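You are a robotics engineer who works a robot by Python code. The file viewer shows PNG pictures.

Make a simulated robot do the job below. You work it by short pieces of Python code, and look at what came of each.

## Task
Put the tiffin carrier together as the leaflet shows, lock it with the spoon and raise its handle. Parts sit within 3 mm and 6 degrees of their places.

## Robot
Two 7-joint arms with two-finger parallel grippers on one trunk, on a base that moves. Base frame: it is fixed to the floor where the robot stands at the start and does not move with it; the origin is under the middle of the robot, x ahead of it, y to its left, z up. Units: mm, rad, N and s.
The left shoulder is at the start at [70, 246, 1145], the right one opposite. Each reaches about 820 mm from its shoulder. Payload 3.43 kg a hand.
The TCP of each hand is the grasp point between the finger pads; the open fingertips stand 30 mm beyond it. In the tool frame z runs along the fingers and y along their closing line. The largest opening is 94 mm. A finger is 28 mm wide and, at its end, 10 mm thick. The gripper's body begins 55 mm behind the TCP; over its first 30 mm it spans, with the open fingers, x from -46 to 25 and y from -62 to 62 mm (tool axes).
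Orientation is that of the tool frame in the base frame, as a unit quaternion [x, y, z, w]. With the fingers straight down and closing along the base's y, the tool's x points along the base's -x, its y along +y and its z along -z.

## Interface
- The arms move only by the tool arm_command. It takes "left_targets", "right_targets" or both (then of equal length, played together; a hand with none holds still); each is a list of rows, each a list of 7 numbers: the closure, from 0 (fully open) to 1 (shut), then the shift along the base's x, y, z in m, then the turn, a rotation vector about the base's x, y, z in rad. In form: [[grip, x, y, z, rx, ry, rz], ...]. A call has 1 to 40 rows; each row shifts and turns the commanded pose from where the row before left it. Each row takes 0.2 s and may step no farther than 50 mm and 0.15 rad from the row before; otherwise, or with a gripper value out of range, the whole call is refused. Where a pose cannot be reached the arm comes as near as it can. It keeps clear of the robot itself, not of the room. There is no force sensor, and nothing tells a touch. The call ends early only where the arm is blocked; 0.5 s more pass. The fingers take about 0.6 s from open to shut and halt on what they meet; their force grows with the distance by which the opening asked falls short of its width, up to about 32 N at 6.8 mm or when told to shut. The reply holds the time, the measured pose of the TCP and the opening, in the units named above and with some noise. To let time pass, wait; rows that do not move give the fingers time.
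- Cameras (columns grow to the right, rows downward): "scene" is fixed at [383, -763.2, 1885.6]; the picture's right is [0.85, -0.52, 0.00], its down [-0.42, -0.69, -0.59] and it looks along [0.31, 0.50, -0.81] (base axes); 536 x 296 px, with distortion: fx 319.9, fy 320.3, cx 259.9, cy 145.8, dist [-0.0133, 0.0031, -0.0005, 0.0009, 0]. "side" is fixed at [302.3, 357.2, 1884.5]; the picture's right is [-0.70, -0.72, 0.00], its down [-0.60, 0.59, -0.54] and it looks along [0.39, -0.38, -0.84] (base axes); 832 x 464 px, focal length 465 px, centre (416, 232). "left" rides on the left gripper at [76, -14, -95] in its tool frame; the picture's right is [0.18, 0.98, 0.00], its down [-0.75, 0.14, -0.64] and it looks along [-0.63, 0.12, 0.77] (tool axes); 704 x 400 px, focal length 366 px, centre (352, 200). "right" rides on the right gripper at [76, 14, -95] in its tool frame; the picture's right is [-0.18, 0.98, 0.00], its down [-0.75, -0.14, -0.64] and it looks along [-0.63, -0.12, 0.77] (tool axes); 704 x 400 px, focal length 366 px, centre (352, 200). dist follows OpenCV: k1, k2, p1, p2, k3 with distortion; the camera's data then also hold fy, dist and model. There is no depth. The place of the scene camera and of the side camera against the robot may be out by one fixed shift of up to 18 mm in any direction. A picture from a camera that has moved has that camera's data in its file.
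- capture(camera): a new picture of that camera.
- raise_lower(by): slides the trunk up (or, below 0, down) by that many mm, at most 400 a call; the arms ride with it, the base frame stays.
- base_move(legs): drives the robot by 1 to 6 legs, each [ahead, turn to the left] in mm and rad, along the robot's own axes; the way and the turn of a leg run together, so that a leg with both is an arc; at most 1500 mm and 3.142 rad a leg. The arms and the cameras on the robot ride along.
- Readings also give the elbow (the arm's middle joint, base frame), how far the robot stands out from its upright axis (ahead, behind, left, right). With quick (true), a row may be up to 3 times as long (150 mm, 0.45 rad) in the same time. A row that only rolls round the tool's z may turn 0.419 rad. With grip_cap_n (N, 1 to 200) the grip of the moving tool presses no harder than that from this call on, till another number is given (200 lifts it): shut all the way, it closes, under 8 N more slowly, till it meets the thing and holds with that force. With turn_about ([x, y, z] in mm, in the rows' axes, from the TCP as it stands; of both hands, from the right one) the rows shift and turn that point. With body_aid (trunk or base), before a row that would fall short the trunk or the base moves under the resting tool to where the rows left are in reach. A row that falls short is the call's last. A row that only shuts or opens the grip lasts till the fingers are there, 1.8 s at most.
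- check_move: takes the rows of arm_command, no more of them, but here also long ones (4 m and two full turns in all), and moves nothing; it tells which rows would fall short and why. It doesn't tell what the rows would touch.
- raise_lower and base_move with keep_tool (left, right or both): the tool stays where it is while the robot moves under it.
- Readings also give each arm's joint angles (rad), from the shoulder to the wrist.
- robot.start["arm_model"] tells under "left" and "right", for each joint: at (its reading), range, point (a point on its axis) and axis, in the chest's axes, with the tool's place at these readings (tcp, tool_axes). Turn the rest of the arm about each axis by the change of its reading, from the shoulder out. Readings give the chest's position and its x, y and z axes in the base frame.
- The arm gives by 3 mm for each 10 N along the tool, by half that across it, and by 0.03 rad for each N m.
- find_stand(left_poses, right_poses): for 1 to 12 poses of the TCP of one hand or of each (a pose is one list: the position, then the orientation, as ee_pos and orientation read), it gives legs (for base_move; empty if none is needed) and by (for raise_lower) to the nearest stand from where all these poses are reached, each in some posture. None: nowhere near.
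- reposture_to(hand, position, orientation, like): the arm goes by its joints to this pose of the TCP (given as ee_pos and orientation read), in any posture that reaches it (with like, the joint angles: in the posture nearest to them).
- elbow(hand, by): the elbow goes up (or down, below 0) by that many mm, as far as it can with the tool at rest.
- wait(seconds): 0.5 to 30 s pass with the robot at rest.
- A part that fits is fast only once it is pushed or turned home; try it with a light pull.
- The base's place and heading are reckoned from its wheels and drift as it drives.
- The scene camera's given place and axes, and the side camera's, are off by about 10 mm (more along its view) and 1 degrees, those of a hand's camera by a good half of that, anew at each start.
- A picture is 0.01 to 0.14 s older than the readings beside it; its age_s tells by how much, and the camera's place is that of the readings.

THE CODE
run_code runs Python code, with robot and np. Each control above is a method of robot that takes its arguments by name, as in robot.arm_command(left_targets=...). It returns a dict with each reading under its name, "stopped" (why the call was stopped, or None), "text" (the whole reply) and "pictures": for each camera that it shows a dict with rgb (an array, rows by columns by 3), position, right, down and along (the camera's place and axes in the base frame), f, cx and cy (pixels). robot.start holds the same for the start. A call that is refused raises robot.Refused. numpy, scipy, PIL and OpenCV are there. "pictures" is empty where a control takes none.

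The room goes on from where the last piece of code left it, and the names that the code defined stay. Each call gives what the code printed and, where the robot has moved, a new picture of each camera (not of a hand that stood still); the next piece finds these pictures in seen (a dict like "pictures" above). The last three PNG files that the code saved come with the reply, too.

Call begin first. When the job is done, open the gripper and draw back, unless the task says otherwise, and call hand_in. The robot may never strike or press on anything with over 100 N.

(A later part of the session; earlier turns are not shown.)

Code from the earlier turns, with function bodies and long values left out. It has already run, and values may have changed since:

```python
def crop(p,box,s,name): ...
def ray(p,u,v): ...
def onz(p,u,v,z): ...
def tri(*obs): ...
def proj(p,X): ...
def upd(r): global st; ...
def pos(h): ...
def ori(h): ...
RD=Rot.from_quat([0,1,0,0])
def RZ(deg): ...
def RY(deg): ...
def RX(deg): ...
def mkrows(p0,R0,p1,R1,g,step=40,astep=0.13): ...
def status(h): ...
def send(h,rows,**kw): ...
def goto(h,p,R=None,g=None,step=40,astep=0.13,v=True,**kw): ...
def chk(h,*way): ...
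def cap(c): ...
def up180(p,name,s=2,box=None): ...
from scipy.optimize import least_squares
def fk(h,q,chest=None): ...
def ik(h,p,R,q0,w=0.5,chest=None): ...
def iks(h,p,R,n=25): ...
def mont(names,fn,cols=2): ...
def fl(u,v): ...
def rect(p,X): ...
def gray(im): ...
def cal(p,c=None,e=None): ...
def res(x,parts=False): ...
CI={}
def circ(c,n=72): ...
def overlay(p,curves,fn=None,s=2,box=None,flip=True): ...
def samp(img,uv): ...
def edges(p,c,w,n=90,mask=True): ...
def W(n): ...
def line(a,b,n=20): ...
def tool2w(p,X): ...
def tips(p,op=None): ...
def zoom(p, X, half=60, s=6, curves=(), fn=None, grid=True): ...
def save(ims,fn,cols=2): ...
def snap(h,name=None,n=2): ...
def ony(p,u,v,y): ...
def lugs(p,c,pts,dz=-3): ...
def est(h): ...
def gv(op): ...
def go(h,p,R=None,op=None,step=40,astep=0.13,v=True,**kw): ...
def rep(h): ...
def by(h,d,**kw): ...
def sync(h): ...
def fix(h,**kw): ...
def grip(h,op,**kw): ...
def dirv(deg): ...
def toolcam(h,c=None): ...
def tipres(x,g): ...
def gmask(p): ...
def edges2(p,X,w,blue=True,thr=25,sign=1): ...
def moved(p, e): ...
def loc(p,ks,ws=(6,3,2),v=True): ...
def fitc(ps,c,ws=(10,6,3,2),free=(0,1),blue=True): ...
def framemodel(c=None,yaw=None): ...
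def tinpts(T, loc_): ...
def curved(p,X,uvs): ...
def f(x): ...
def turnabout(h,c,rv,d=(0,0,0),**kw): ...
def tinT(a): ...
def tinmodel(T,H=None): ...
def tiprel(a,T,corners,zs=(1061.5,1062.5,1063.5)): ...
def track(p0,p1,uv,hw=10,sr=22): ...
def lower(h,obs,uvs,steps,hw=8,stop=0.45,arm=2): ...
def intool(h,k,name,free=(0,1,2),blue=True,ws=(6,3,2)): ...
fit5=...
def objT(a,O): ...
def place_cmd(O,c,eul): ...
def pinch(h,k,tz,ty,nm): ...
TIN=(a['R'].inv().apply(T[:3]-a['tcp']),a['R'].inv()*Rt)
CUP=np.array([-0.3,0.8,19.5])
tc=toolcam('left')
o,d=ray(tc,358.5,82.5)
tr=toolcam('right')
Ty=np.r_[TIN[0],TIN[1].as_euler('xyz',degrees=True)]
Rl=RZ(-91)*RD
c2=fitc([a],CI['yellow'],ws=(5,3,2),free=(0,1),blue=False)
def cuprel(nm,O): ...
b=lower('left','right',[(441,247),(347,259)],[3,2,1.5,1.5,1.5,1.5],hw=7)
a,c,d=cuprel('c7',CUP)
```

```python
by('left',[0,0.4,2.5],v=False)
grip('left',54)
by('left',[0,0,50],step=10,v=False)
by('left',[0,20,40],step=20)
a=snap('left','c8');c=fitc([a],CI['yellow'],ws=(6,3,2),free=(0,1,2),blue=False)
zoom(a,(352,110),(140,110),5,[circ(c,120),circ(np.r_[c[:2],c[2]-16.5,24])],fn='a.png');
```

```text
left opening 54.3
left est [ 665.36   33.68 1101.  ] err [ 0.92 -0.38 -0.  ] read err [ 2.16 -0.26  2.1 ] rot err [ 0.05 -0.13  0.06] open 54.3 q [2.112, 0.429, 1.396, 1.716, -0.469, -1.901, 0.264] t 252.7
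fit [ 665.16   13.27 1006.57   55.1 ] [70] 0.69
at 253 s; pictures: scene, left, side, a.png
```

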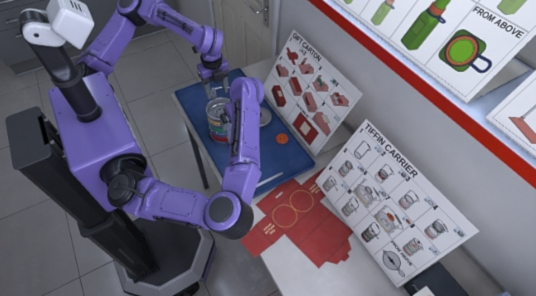

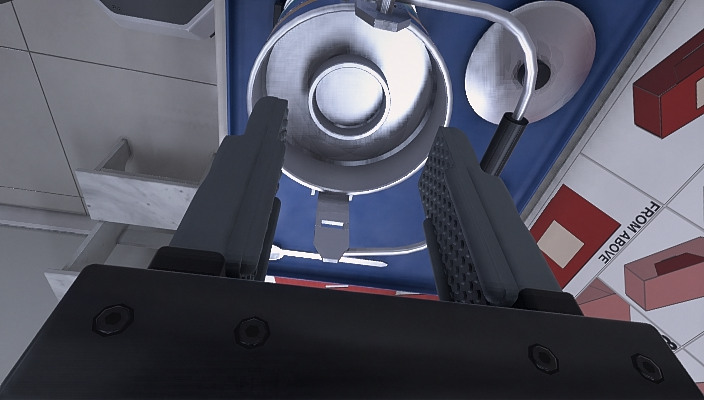

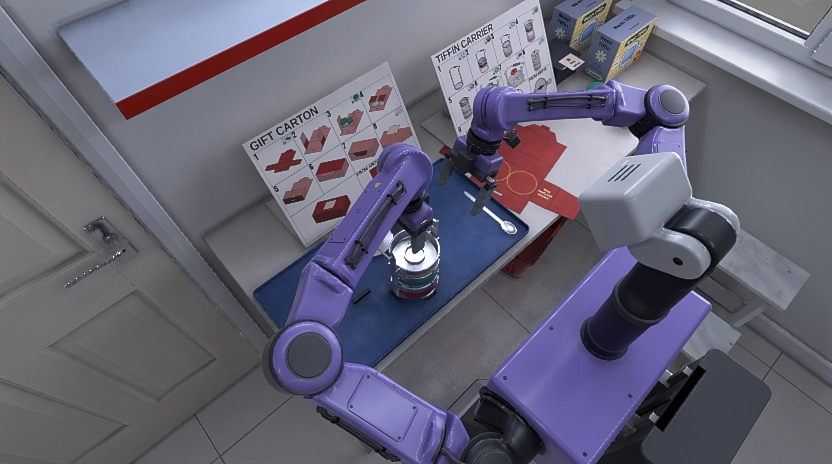

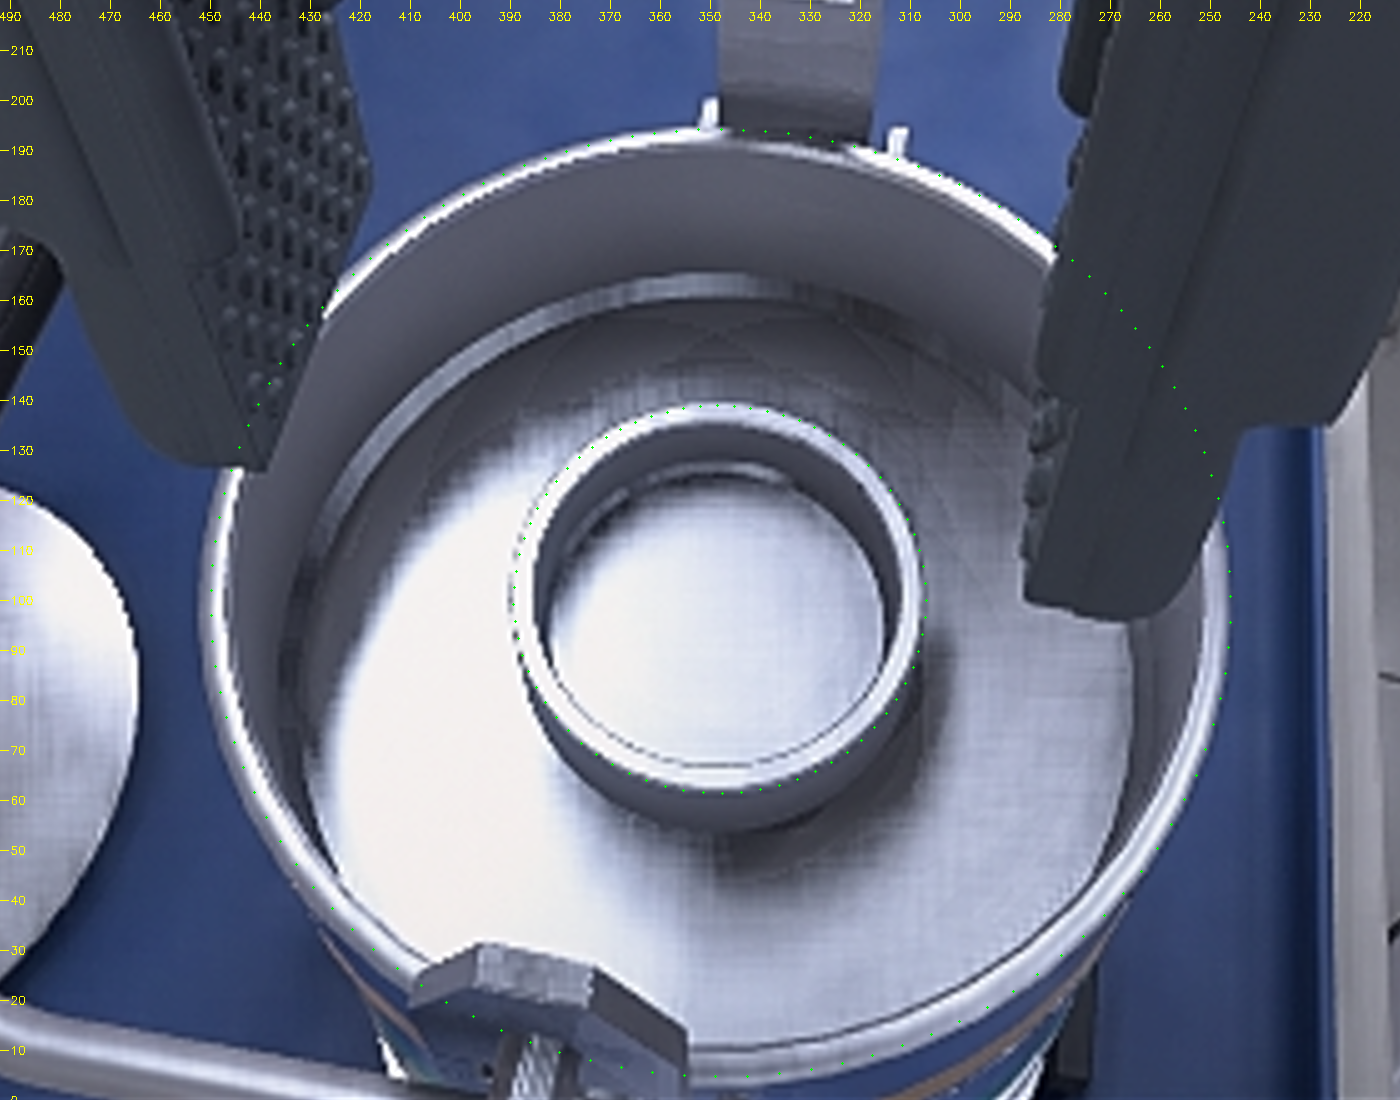

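```python
CI['cup']=np.r_[CI['yellow'][:2],992.2,24]
go('left',[665,150,1130],RZ(-92)*RY(-15)*RD,op=94,v=False)
sync('right');Rr=RZ(89)*RD
go('right',[740,-170,1060],Rr,v=False)
go('right',[848.7,-150,990],Rr,op=40,v=False)
go('right',[848.7,-132.4,925],Rr,step=20)
a,c,ct=intool('right','cap','o1');intool('right','cap','o1',(0,1))
save([zoom(a,c[:3],(70,60),8,[circ(c,60)])],'a.png',1)
print('knob top',tri((W('p2'),325.4,253.8),(W('l11b'),472.8,128.2),(W('p1'),302,246)))
```

```text
right est [ 846.64 -132.29  926.4 ] err [-2.06  0.11  1.4 ] read err [-2.5  0.4  1.5] rot err [-0.05 -0.03  0.39] open 39.7 q [1.681, 0.361, 1.288, 1.086, -0.853, -1.688, -0.353] t 257.8
fit [ 848.78 -132.64  869.34   24.44] [89] 0.36
cap in tool [ 0.18 -1.95 57.02] world offset [  1.95  -0.23 -57.02]
fit [ 848.91 -132.28  868.43   24.44] [89] 0.35
cap in tool [-0.18 -2.07 57.93] world offset [  2.07   0.13 -57.93]
knob top (array([ 847.66, -133.69,  876.25]), [1.0, 1.4, 2.0])
at 258 s; pictures: scene, right, left, side, a.png
```

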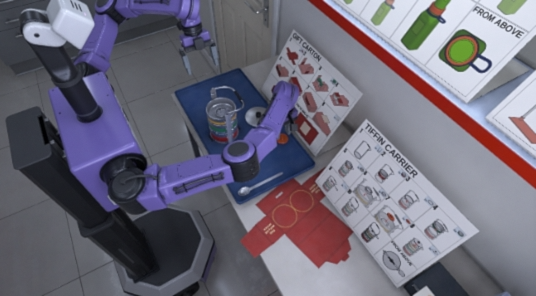

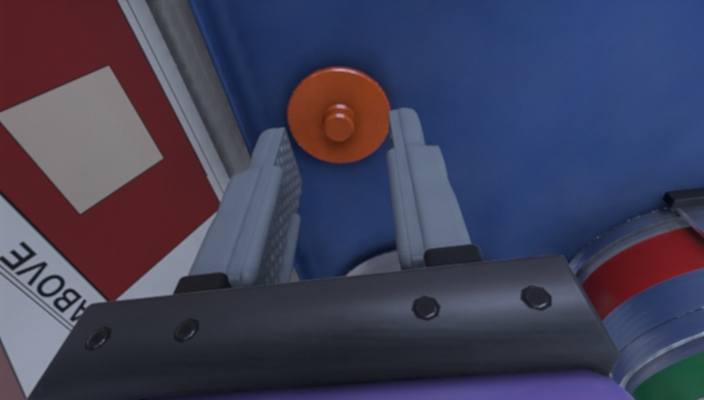

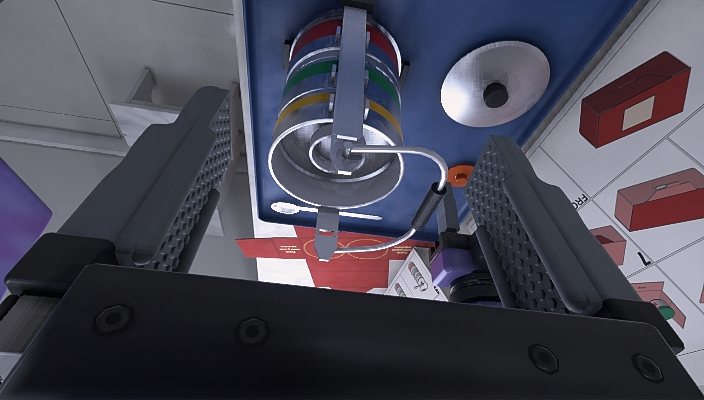

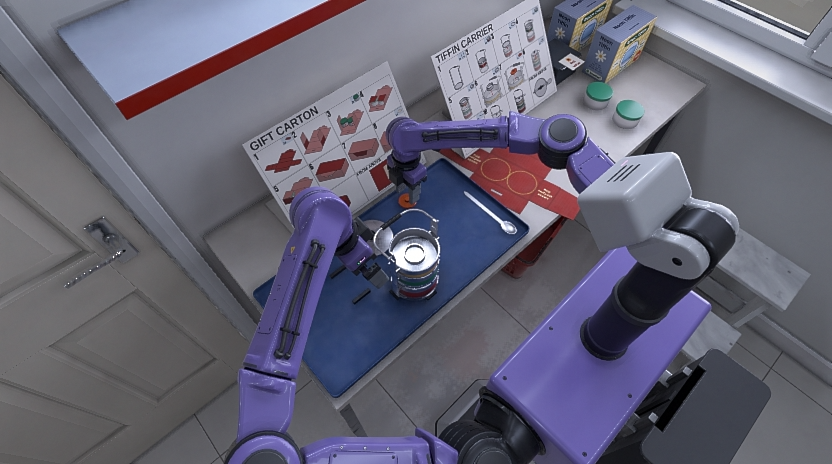

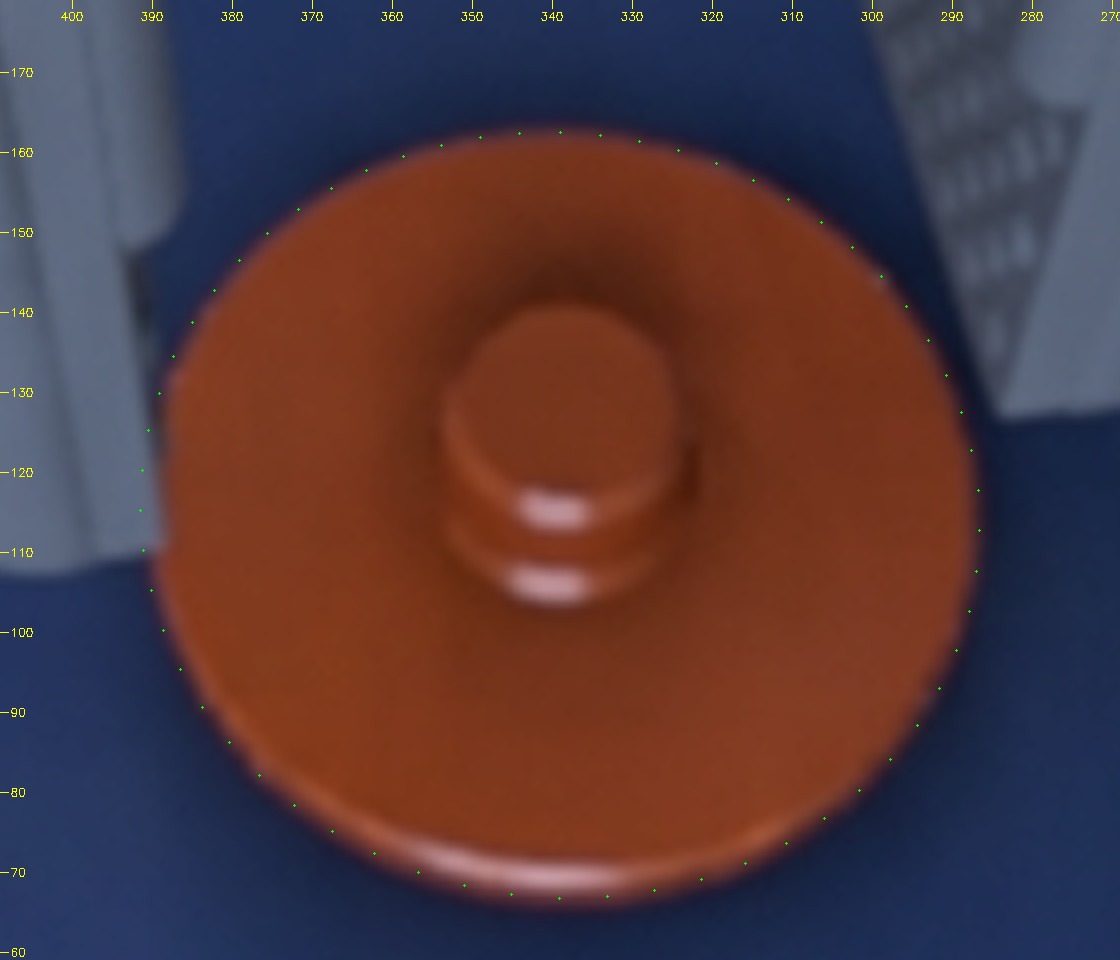

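```python
grip('right',30)
by('right',[2,0,-18],step=10,v=False)
ct=pinch('right','cap',32.3,0,'o2')
if ct is not None:
    grip('right',0,grip_cap_n=14)
    upd(robot.wait(seconds=.5))
    by('right',[0,0,30],step=10)
    a=snap('right','o3')
    T=fit5(a,np.r_[tool2w(a,[ct[0],0,ct[2]]),0,0,0],r=24.44,ws=(5,3,2))
    c=fitc([a],np.r_[T[:3],24.44],ws=(3,2),free=(0,1,2));CAP=a['R'].inv().apply(c[:3]-a['tcp']);print(CAP)
    zoom(a,(340,150),(100,90),6,[circ(c,60)],fn='a.png')
```

```text
right opening 29.9
fit [ 847.67 -132.19  868.53   24.44] [56] 0.33
cap in tool [ 0.49  0.7  37.78] world offset [ -0.69  -0.52 -37.78]
right est [ 847.85 -131.6   902.02] err [-2.15  1.28  0.5 ] read err [-2.6   1.18  0.68] rot err [-0.06 -0.04  0.35] open 29.9 q [1.62, 0.354, 1.311, 1.063, -0.913, -1.655, -0.37] t 260.7
fit [ 848.35 -132.07  869.96   24.44] [50] 0.34
cap in tool [ 0.49 -0.3  31.98] world offset [  0.31  -0.52 -31.98]
right opening 12.9
right est [ 848.45 -131.87  931.66] err [-1.55  1.01  0.14] read err [-2.1  -0.32  1.18] rot err [-0.14  0.01  0.3 ] open 12.9 q [1.677, 0.36, 1.306, 1.077, -0.855, -1.707, -0.349] t 264.6
fit5 [ 848.76 -130.76  896.64    2.49   -0.54    0.  ] 45 0.16 in tool [-0.61 -0.08 34.58]
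fit [ 848.84 -130.46  894.91   24.44] [44] 0.2
[-0.93 -0.15 36.3 ]
at 265 s; pictures: scene, right, side, a.png
```

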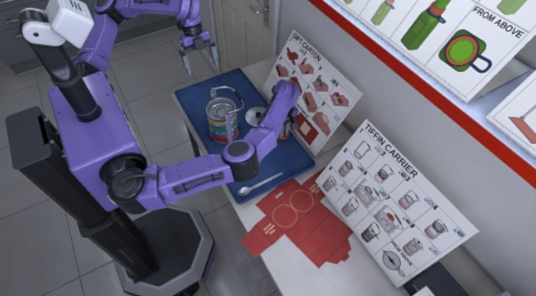

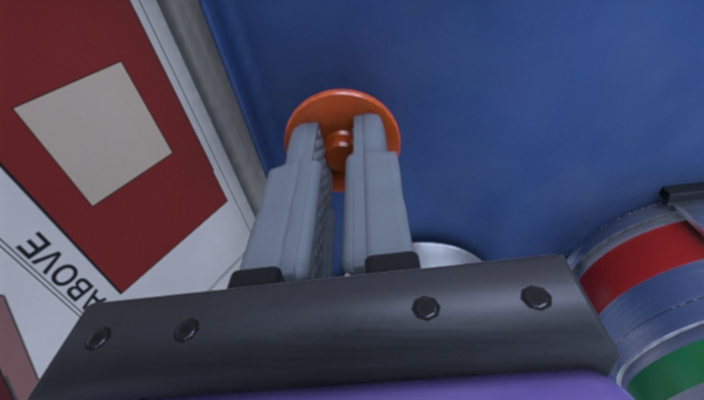

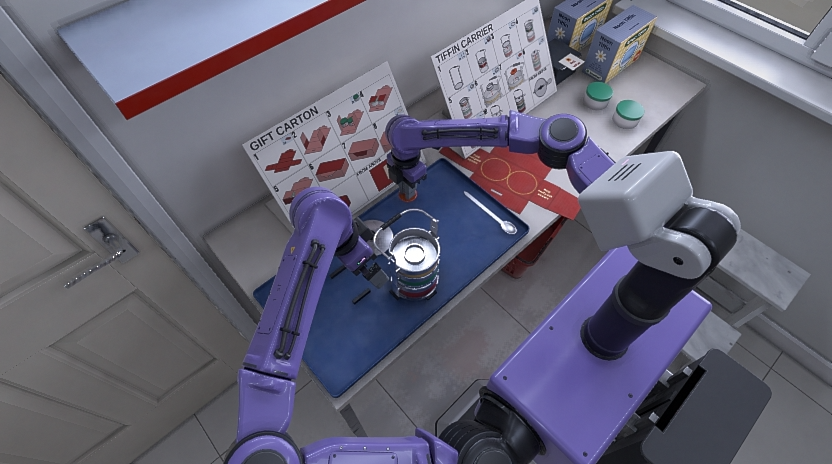

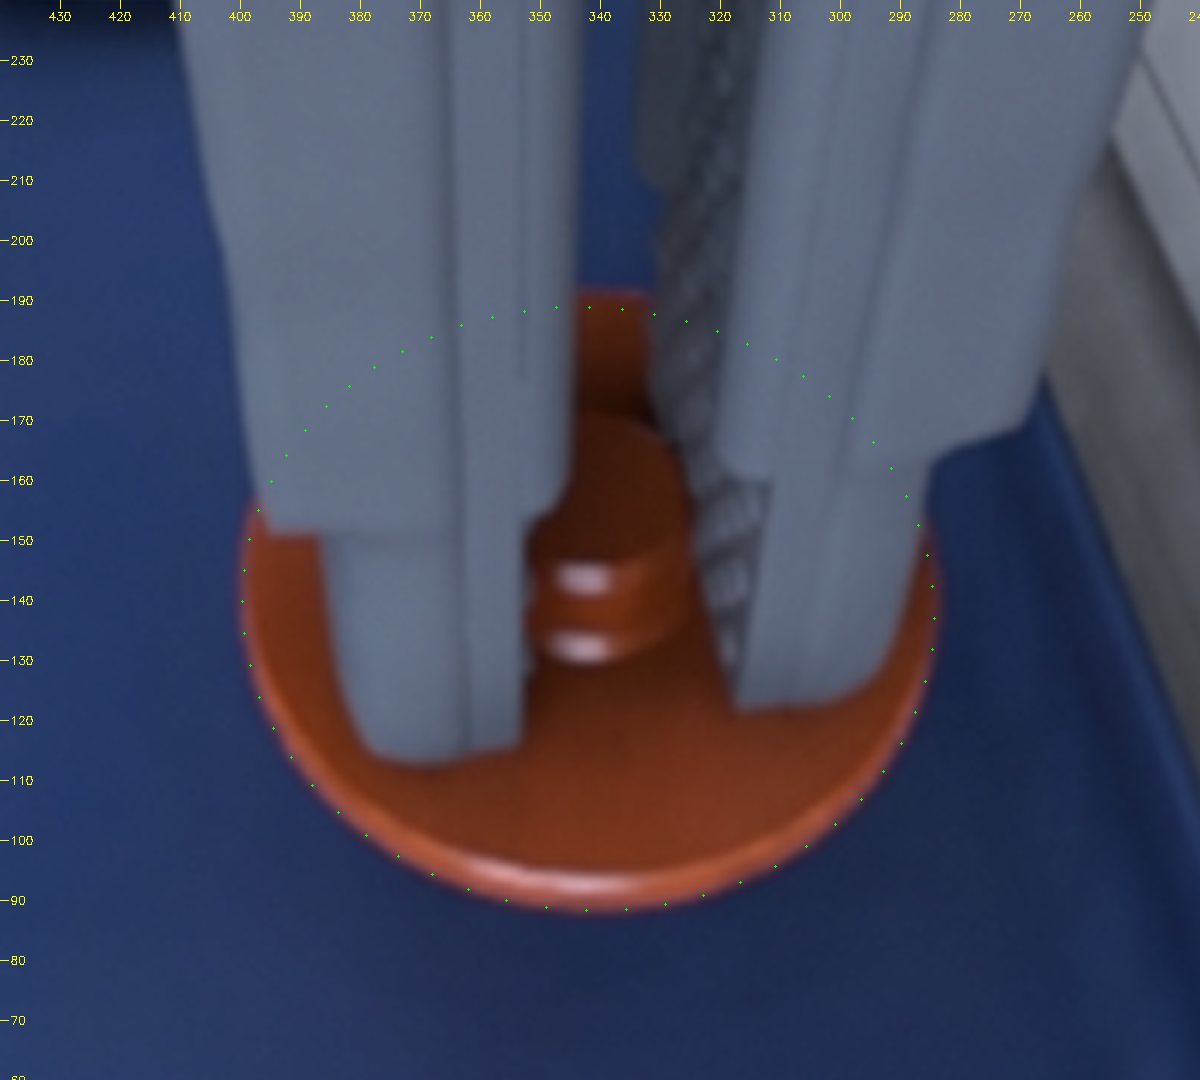

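```python
im1=zoom(a,(340,140),(70,70),5,[circ(np.r_[tool2w(a,[0.5,-0.1,32.3]),24.44],60)]);p_=W('o2');im2=zoom(p_,(340,140),(70,70),5,[circ(np.r_[tool2w(p_,[0.5,-0.1,32.3]),24.44],60)])
save([im1,im2],'b.png')
CAP=np.array([0.5,-0.1,32.5])
go('right',[800,-150,1040],step=30,v=False)
go('right',[740,-130,1120],step=30,v=False)
go('right',np.r_[CI['cup'][:2],1120]+[1.5,-1,0],step=30,v=False)
by('right',[0,0,-60],step=15)
go('left',[690,140,1095],RZ(-103)*RY(-18)*RD)
upd(robot.wait(seconds=.5))
a=snap('right','o4');b=loc(snap('left','o4l'),['base','lid'])
c=fitc([a],CI['yellow'],ws=(6,3,2),free=(0,1,2),blue=False);cc=tool2w(a,CAP);print('cap - tin',cc-c[:3],cc)
save([zoom(a,(340,120),(140,110),5,[circ(c,120),circ(np.r_[c[:2],c[2]-16.5,24])]),zoom(b,[666,15,1010],(140,80),5,[circ(np.r_[cc,24.44]),circ(CI['cup'])])],'a.png',1)
```

```text
right est [ 665.33   15.58 1060.71] err [-1.87  1.58  0.71] read err [-2.   2.3  1.7] rot err [-0.17  0.1   0.32] open 12.9 q [2.082, 0.276, 1.328, 1.651, -0.545, -1.752, 0.269] t 270.8
left est [ 689.78  139.76 1096.68] err [-0.22 -0.24  1.68] read err [-0.5 -1.7  2.7] rot err [-0.06 -0.14 -0.3 ] open 94.0 q [1.929, 0.864, 1.52, 1.801, -0.476, -1.84, -0.255] t 271.8
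loc [ 0.32  0.3  -0.51 -0.02 -0.12  0.03] tcp [ 690.45  140.2  1094.71] rot vs cmd [-0.07 -0.07 -0.14] {'base': 27, 'lid': 116} rms 0.35
fit [ 665.82   14.59 1008.57   55.1 ] [60] 0.44
cap - tin [-0.57 -0.25 19.36] [ 665.25   14.34 1027.93]
at 272 s; pictures: scene, right, left, side, b.png, a.png
```

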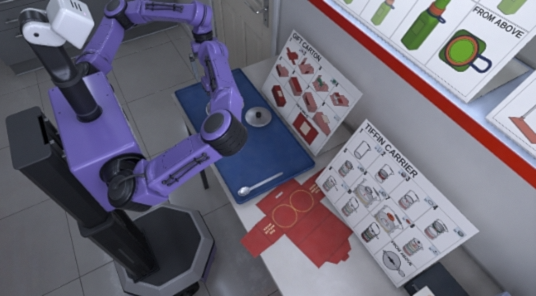

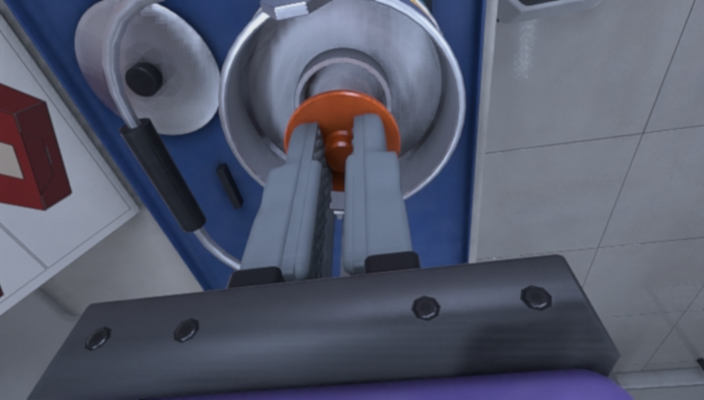

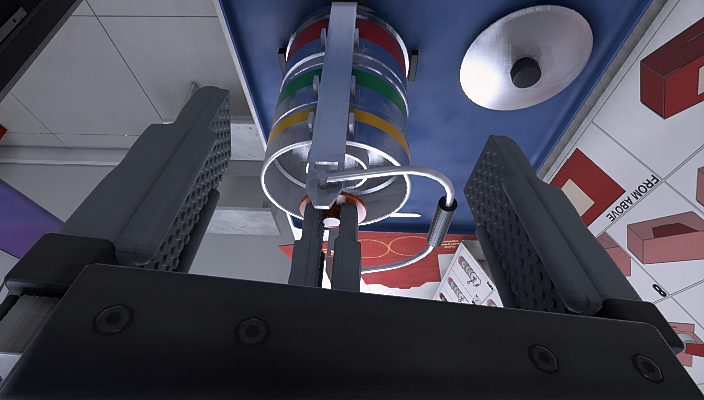

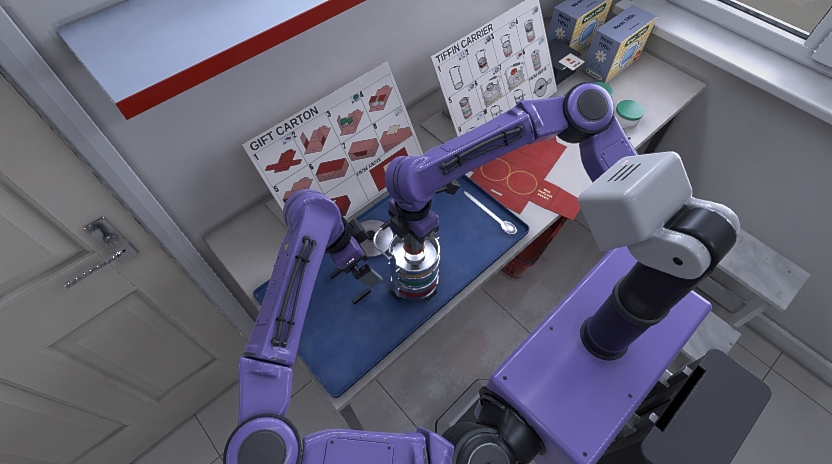

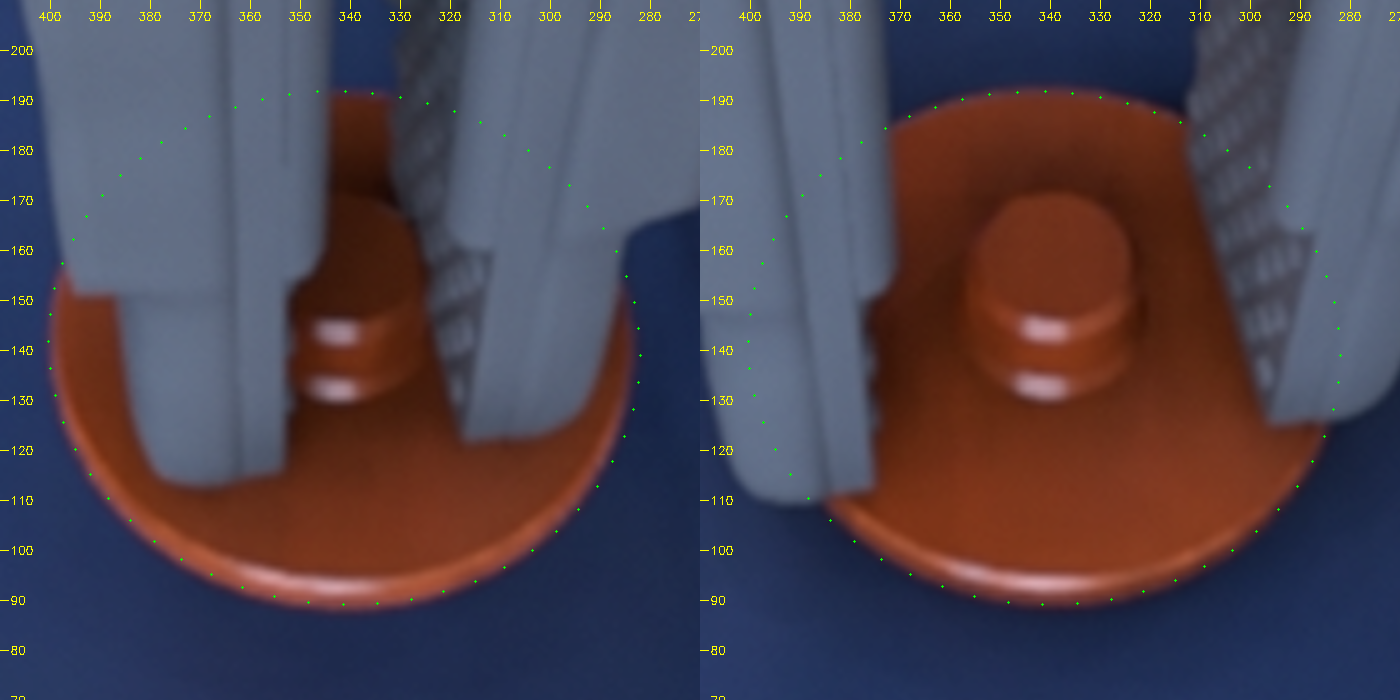

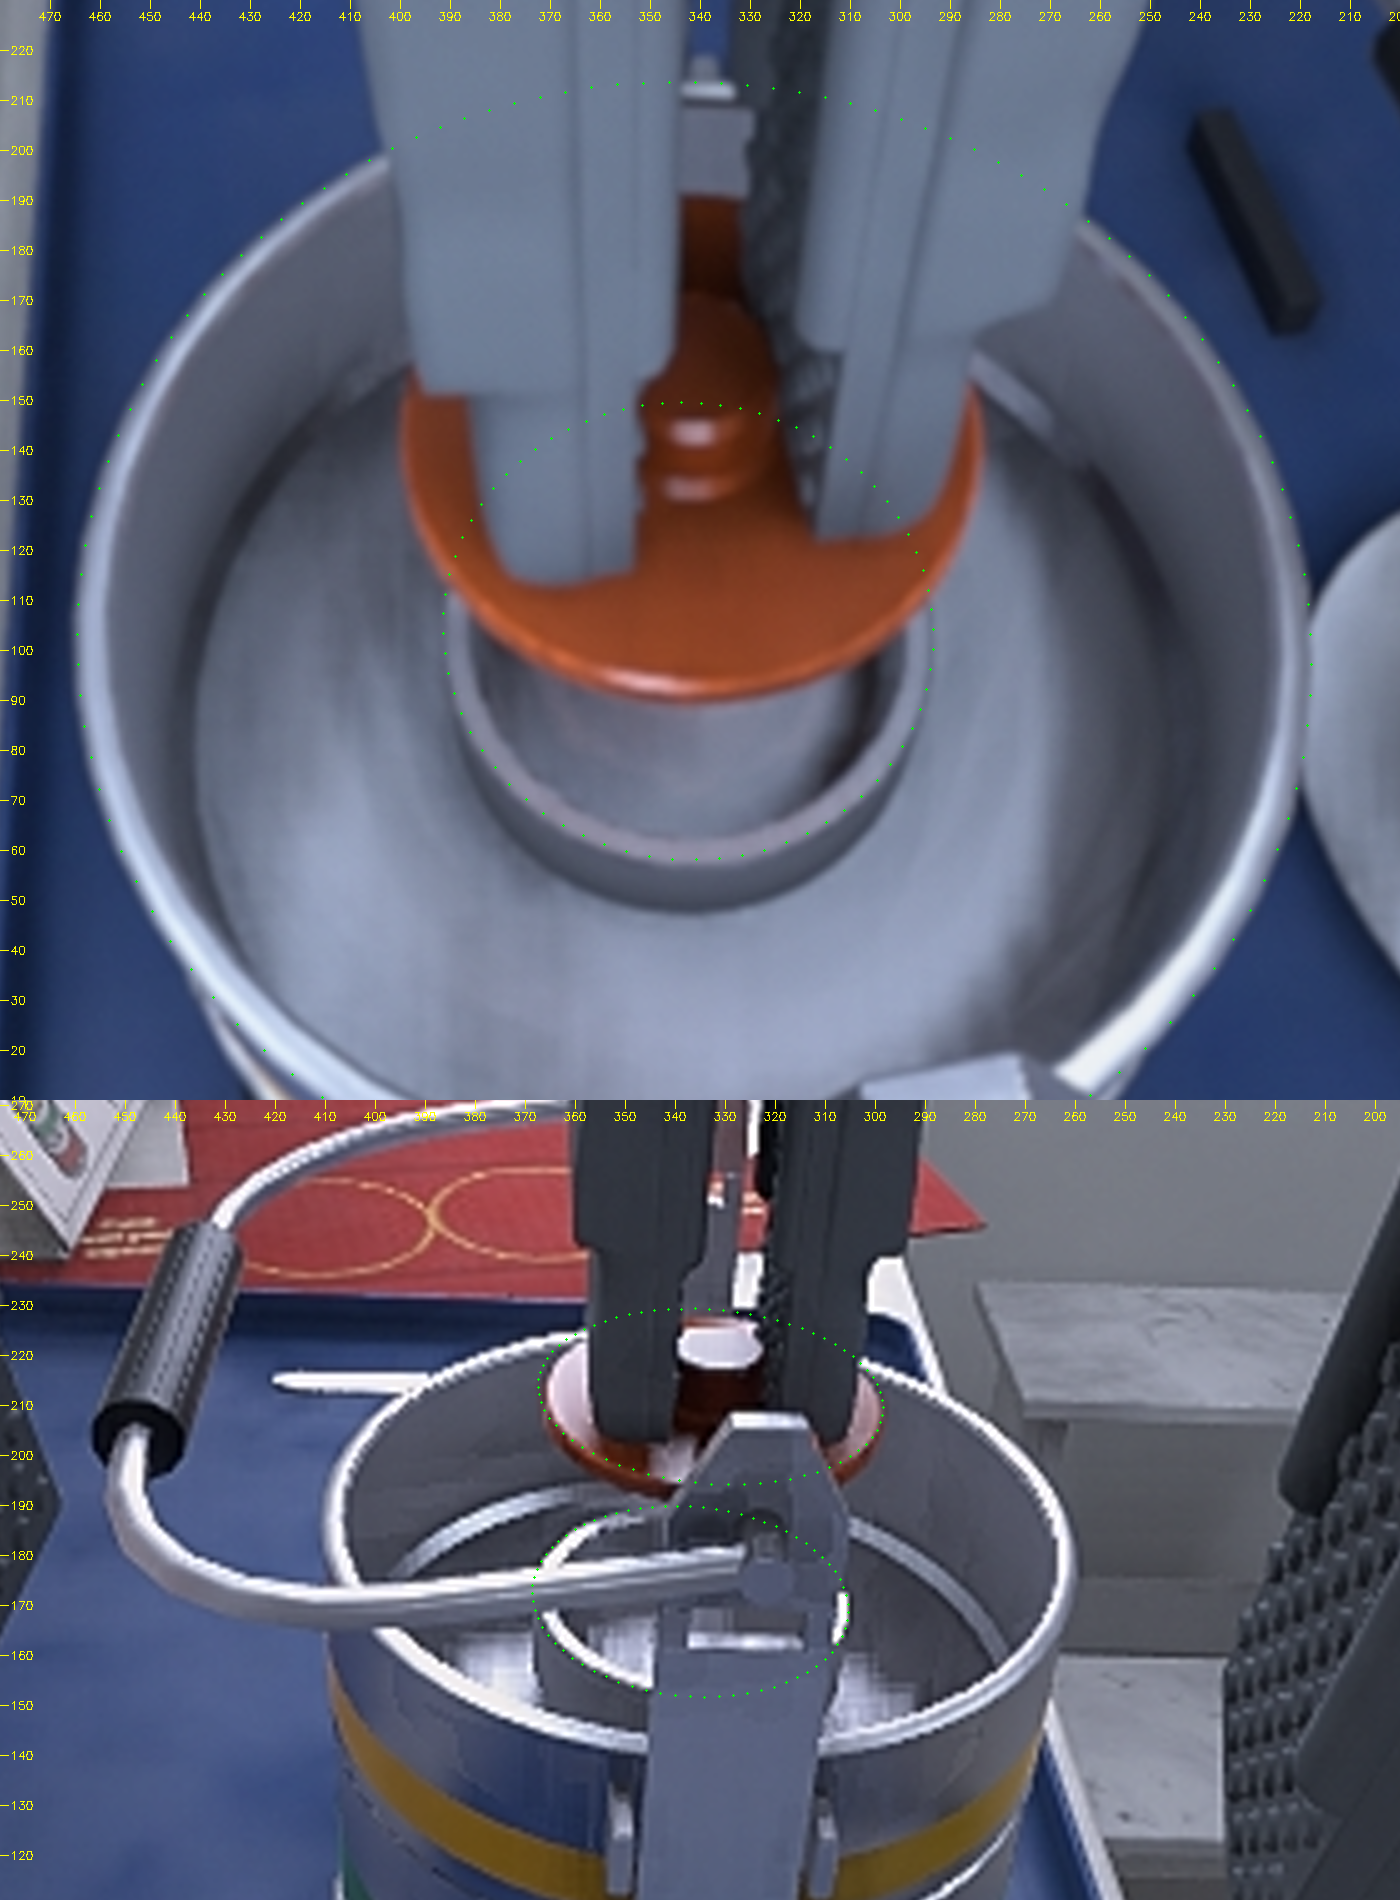

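```python
by('right',[0.6,0.2,-25],step=8)
a=snap('right','o5');c=fitc([a],CI['yellow'],ws=(6,3,2),free=(0,1,2),blue=False);d=tool2w(a,CAP)-c[:3];print('cap - tin',d)
by('right',[-d[0],-d[1],0],v=False)
b=snap('left','o5l');a=snap('right','o5');c=fitc([a],CI['yellow'],ws=(6,3,2),free=(0,1,2),blue=False);d=tool2w(a,CAP)-c[:3];print('cap - tin',d)
save([zoom(a,(340,130),(100,70),7,[circ(np.r_[c[:2],c[2]-16.5,24])]),zoom(b,[666,15,1020],(100,70),7)],'a.png',1)
```

```text
right est [ 667.     15.61 1036.45] err [-0.8   1.41  1.45] read err [-1.2  2.1  1.1] rot err [-0.08  0.01  0.31] open 12.9 q [2.028, 0.281, 1.319, 1.674, -0.62, -1.71, 0.269] t 273.6
fit [ 666.41   14.9  1010.38   55.1 ] [61] 0.42
cap - tin [ 0.87 -0.13 -6.28]
fit [ 665.68   15.31 1009.14   55.1 ] [62] 0.48
cap - tin [-0.24 -0.35 -6.31]
at 274 s; pictures: scene, right, side, a.png
```

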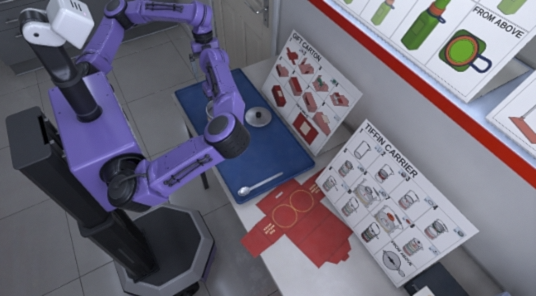

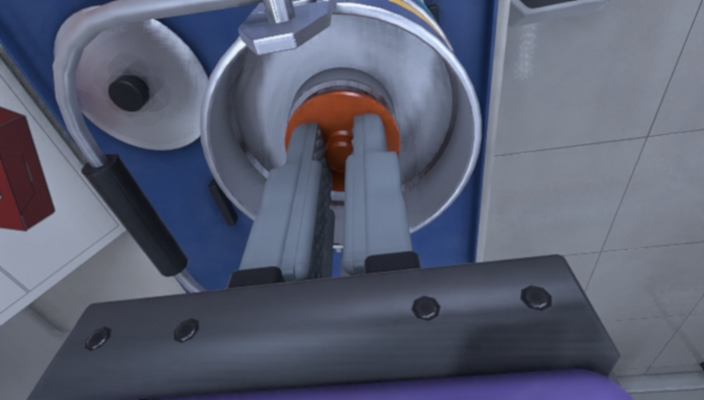

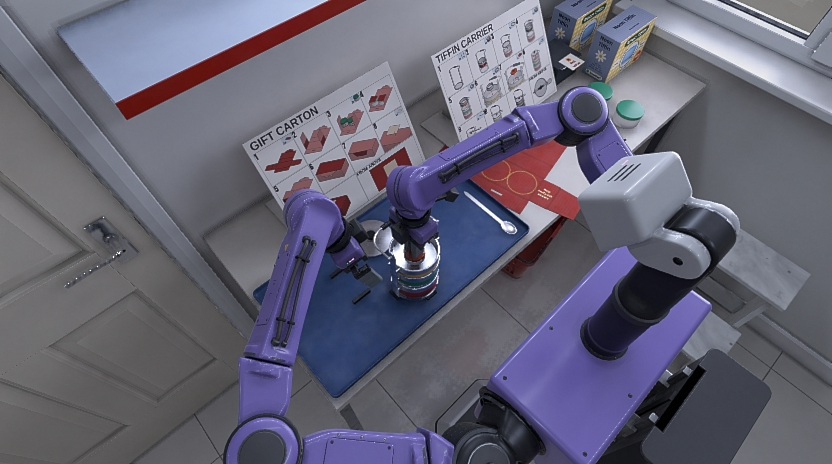

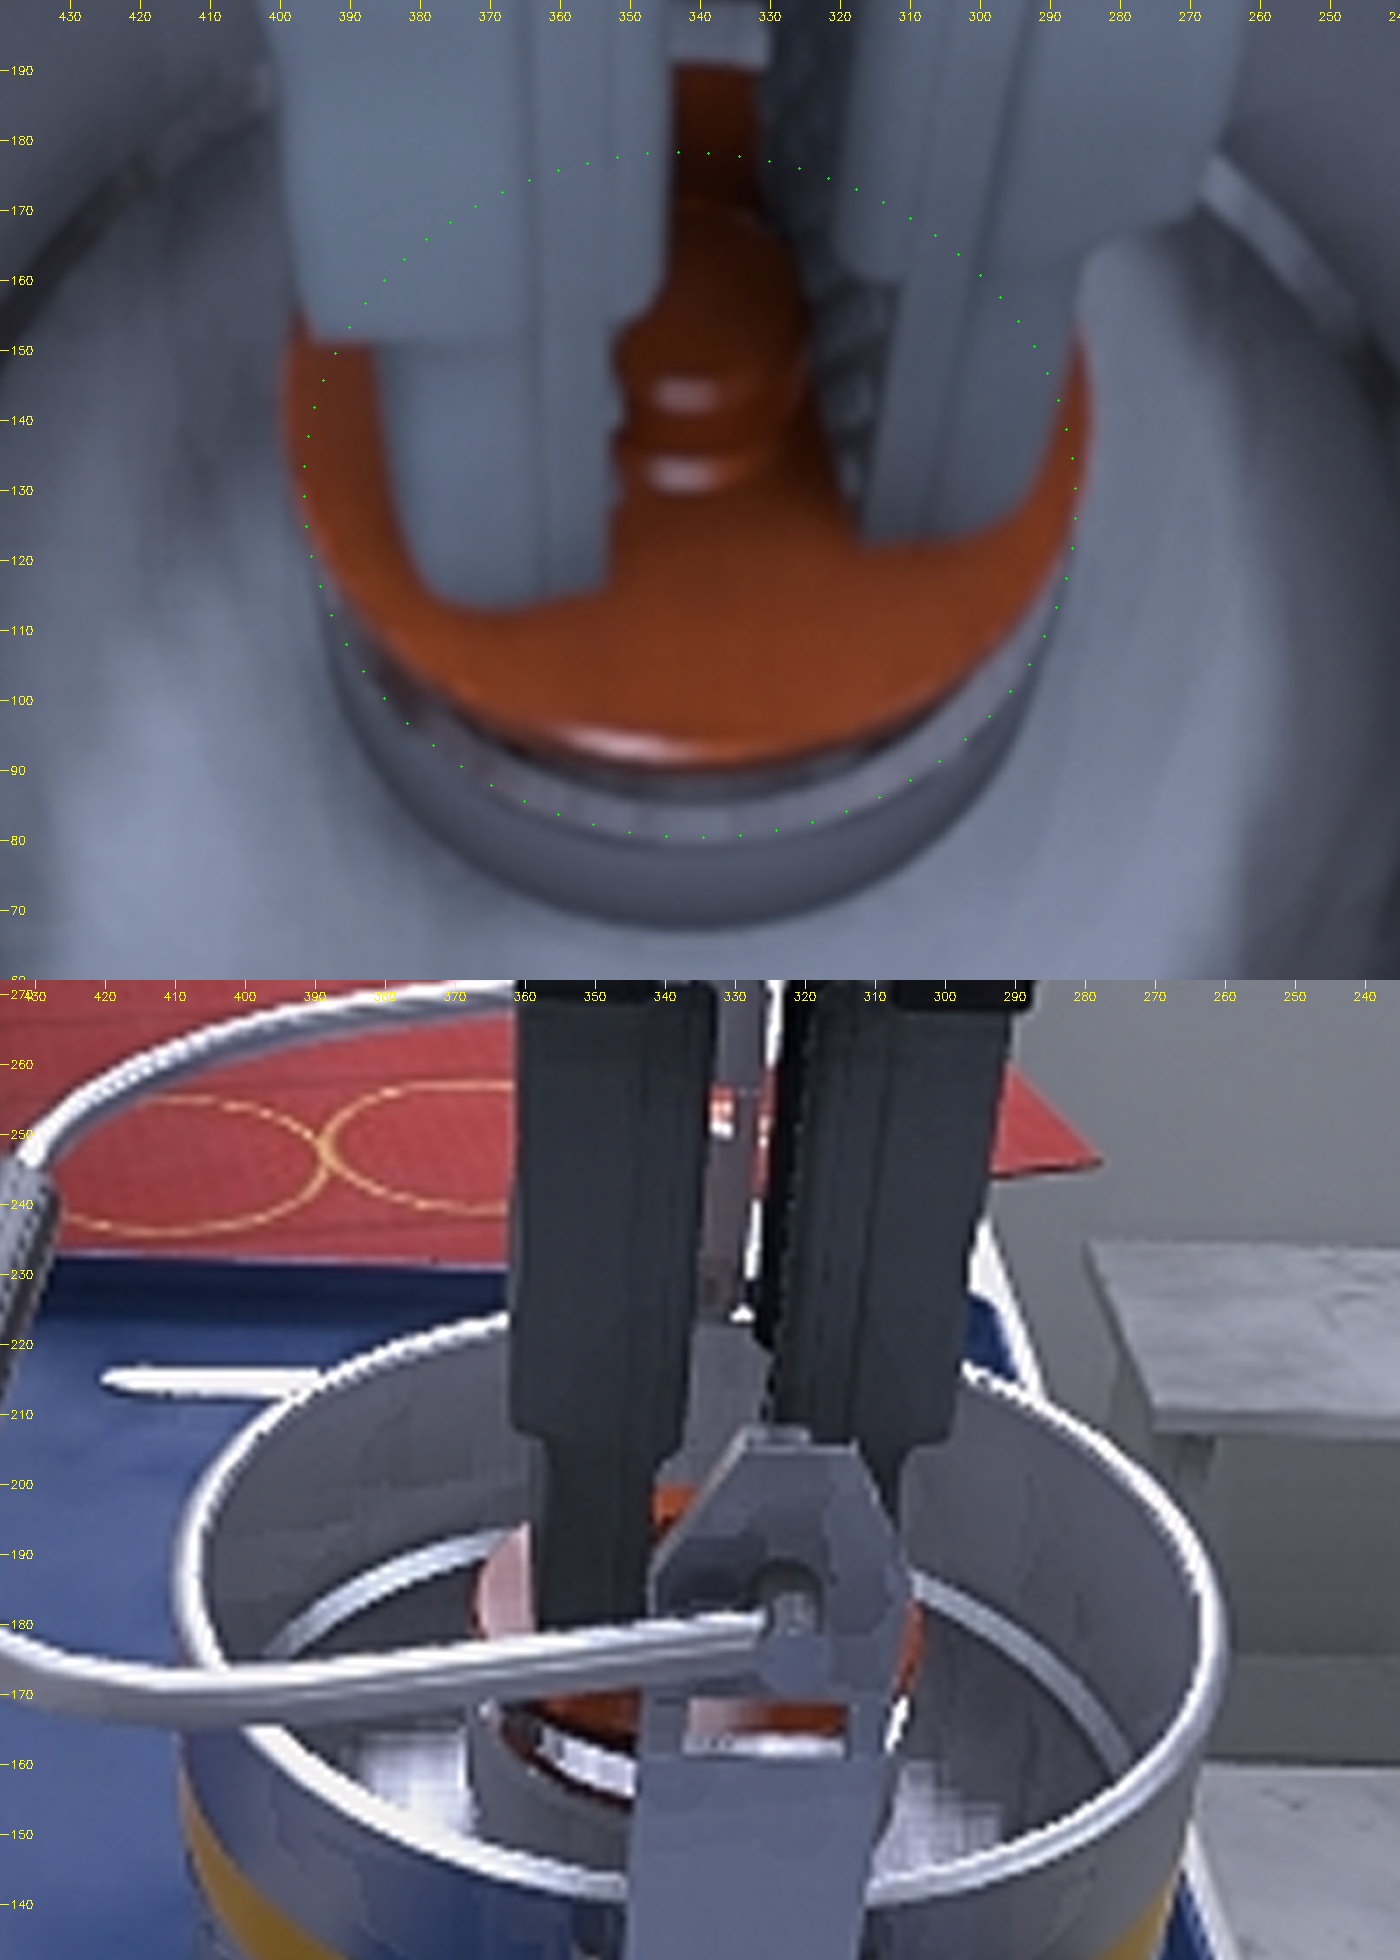

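```python
def lower2(h,obs,uvs,steps,hw=6,stop=0.45,arm=2):
    # vertical-only tracking of an edge
    def prof(p,uv): 
        g=p['rgb'].astype(np.float32).mean(2);return g[:,int(uv[0])-3:int(uv[0])+4].mean(1)
    p0=snap(obs);last=np.zeros(len(uvs));tot=0;rate=None
    for k,d in enumerate(steps):
        by(h,[0,0,-d],step=4,v=False);p1=snap(obs);tot+=d;m=[]
        for j,uv in enumerate(uvs):
            f0,f1=prof(p0,uv),prof(p1,uv);ys=np.arange(uv[1]-hw,uv[1]+hw+1);sh=last[j]+np.arange(-8,2,.1)
            m.append(sh[np.argmax([np.corrcoef(np.interp(ys,np.arange(400),f0),np.interp(ys+s_,np.arange(400),f1))[0,1] for s_ in sh])])
        m=np.array(m);r=(last-m)/d;last=m
        print(tot,'read z',pos(h)[2],m.round(1),'rate',r)
        if rate is None: rate=r
        if k>=arm and np.mean(r/rate)<stop: print('contact');break
    return p1
b=lower2('right','left',[(352,267),(300,267)],[3,2,1.5,1.5,1.5,1.5,1.5])
a=snap('right','o6');c=fitc([a],CI['yellow'],ws=(6,3,2),free=(0,1,2),blue=False);d=tool2w(a,CAP)-c[:3];print('cap - tin',d)
save([zoom(a,(340,130),(100,70),7,[circ(np.r_[c[:2],c[2]-16.5,24])]),zoom(b,[666,15,1020],(100,70),7)],'a.png',1)
```

```text
3 read z 1033.2 [-4.4 -4.9] rate [1.47 1.63]
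5 read z 1031.4 [-7.4 -7.6] rate [1.5  1.35]
6.5 read z 1030.2 [-8.5 -8.8] rate [0.73 0.8 ]
8.0 read z 1030.0 [-10.1 -10.1] rate [1.07 0.87]
9.5 read z 1029.4 [-12.  -11.9] rate [1.27 1.2 ]
11.0 read z 1029.3 [-12.2 -12.1] rate [0.13 0.13]
contact
fit [ 664.69   16.58 1009.03   55.1 ] [62] 0.38
cap - tin [ -0.04  -0.37 -13.91]
at 278 s; pictures: scene, right, side, a.png
```

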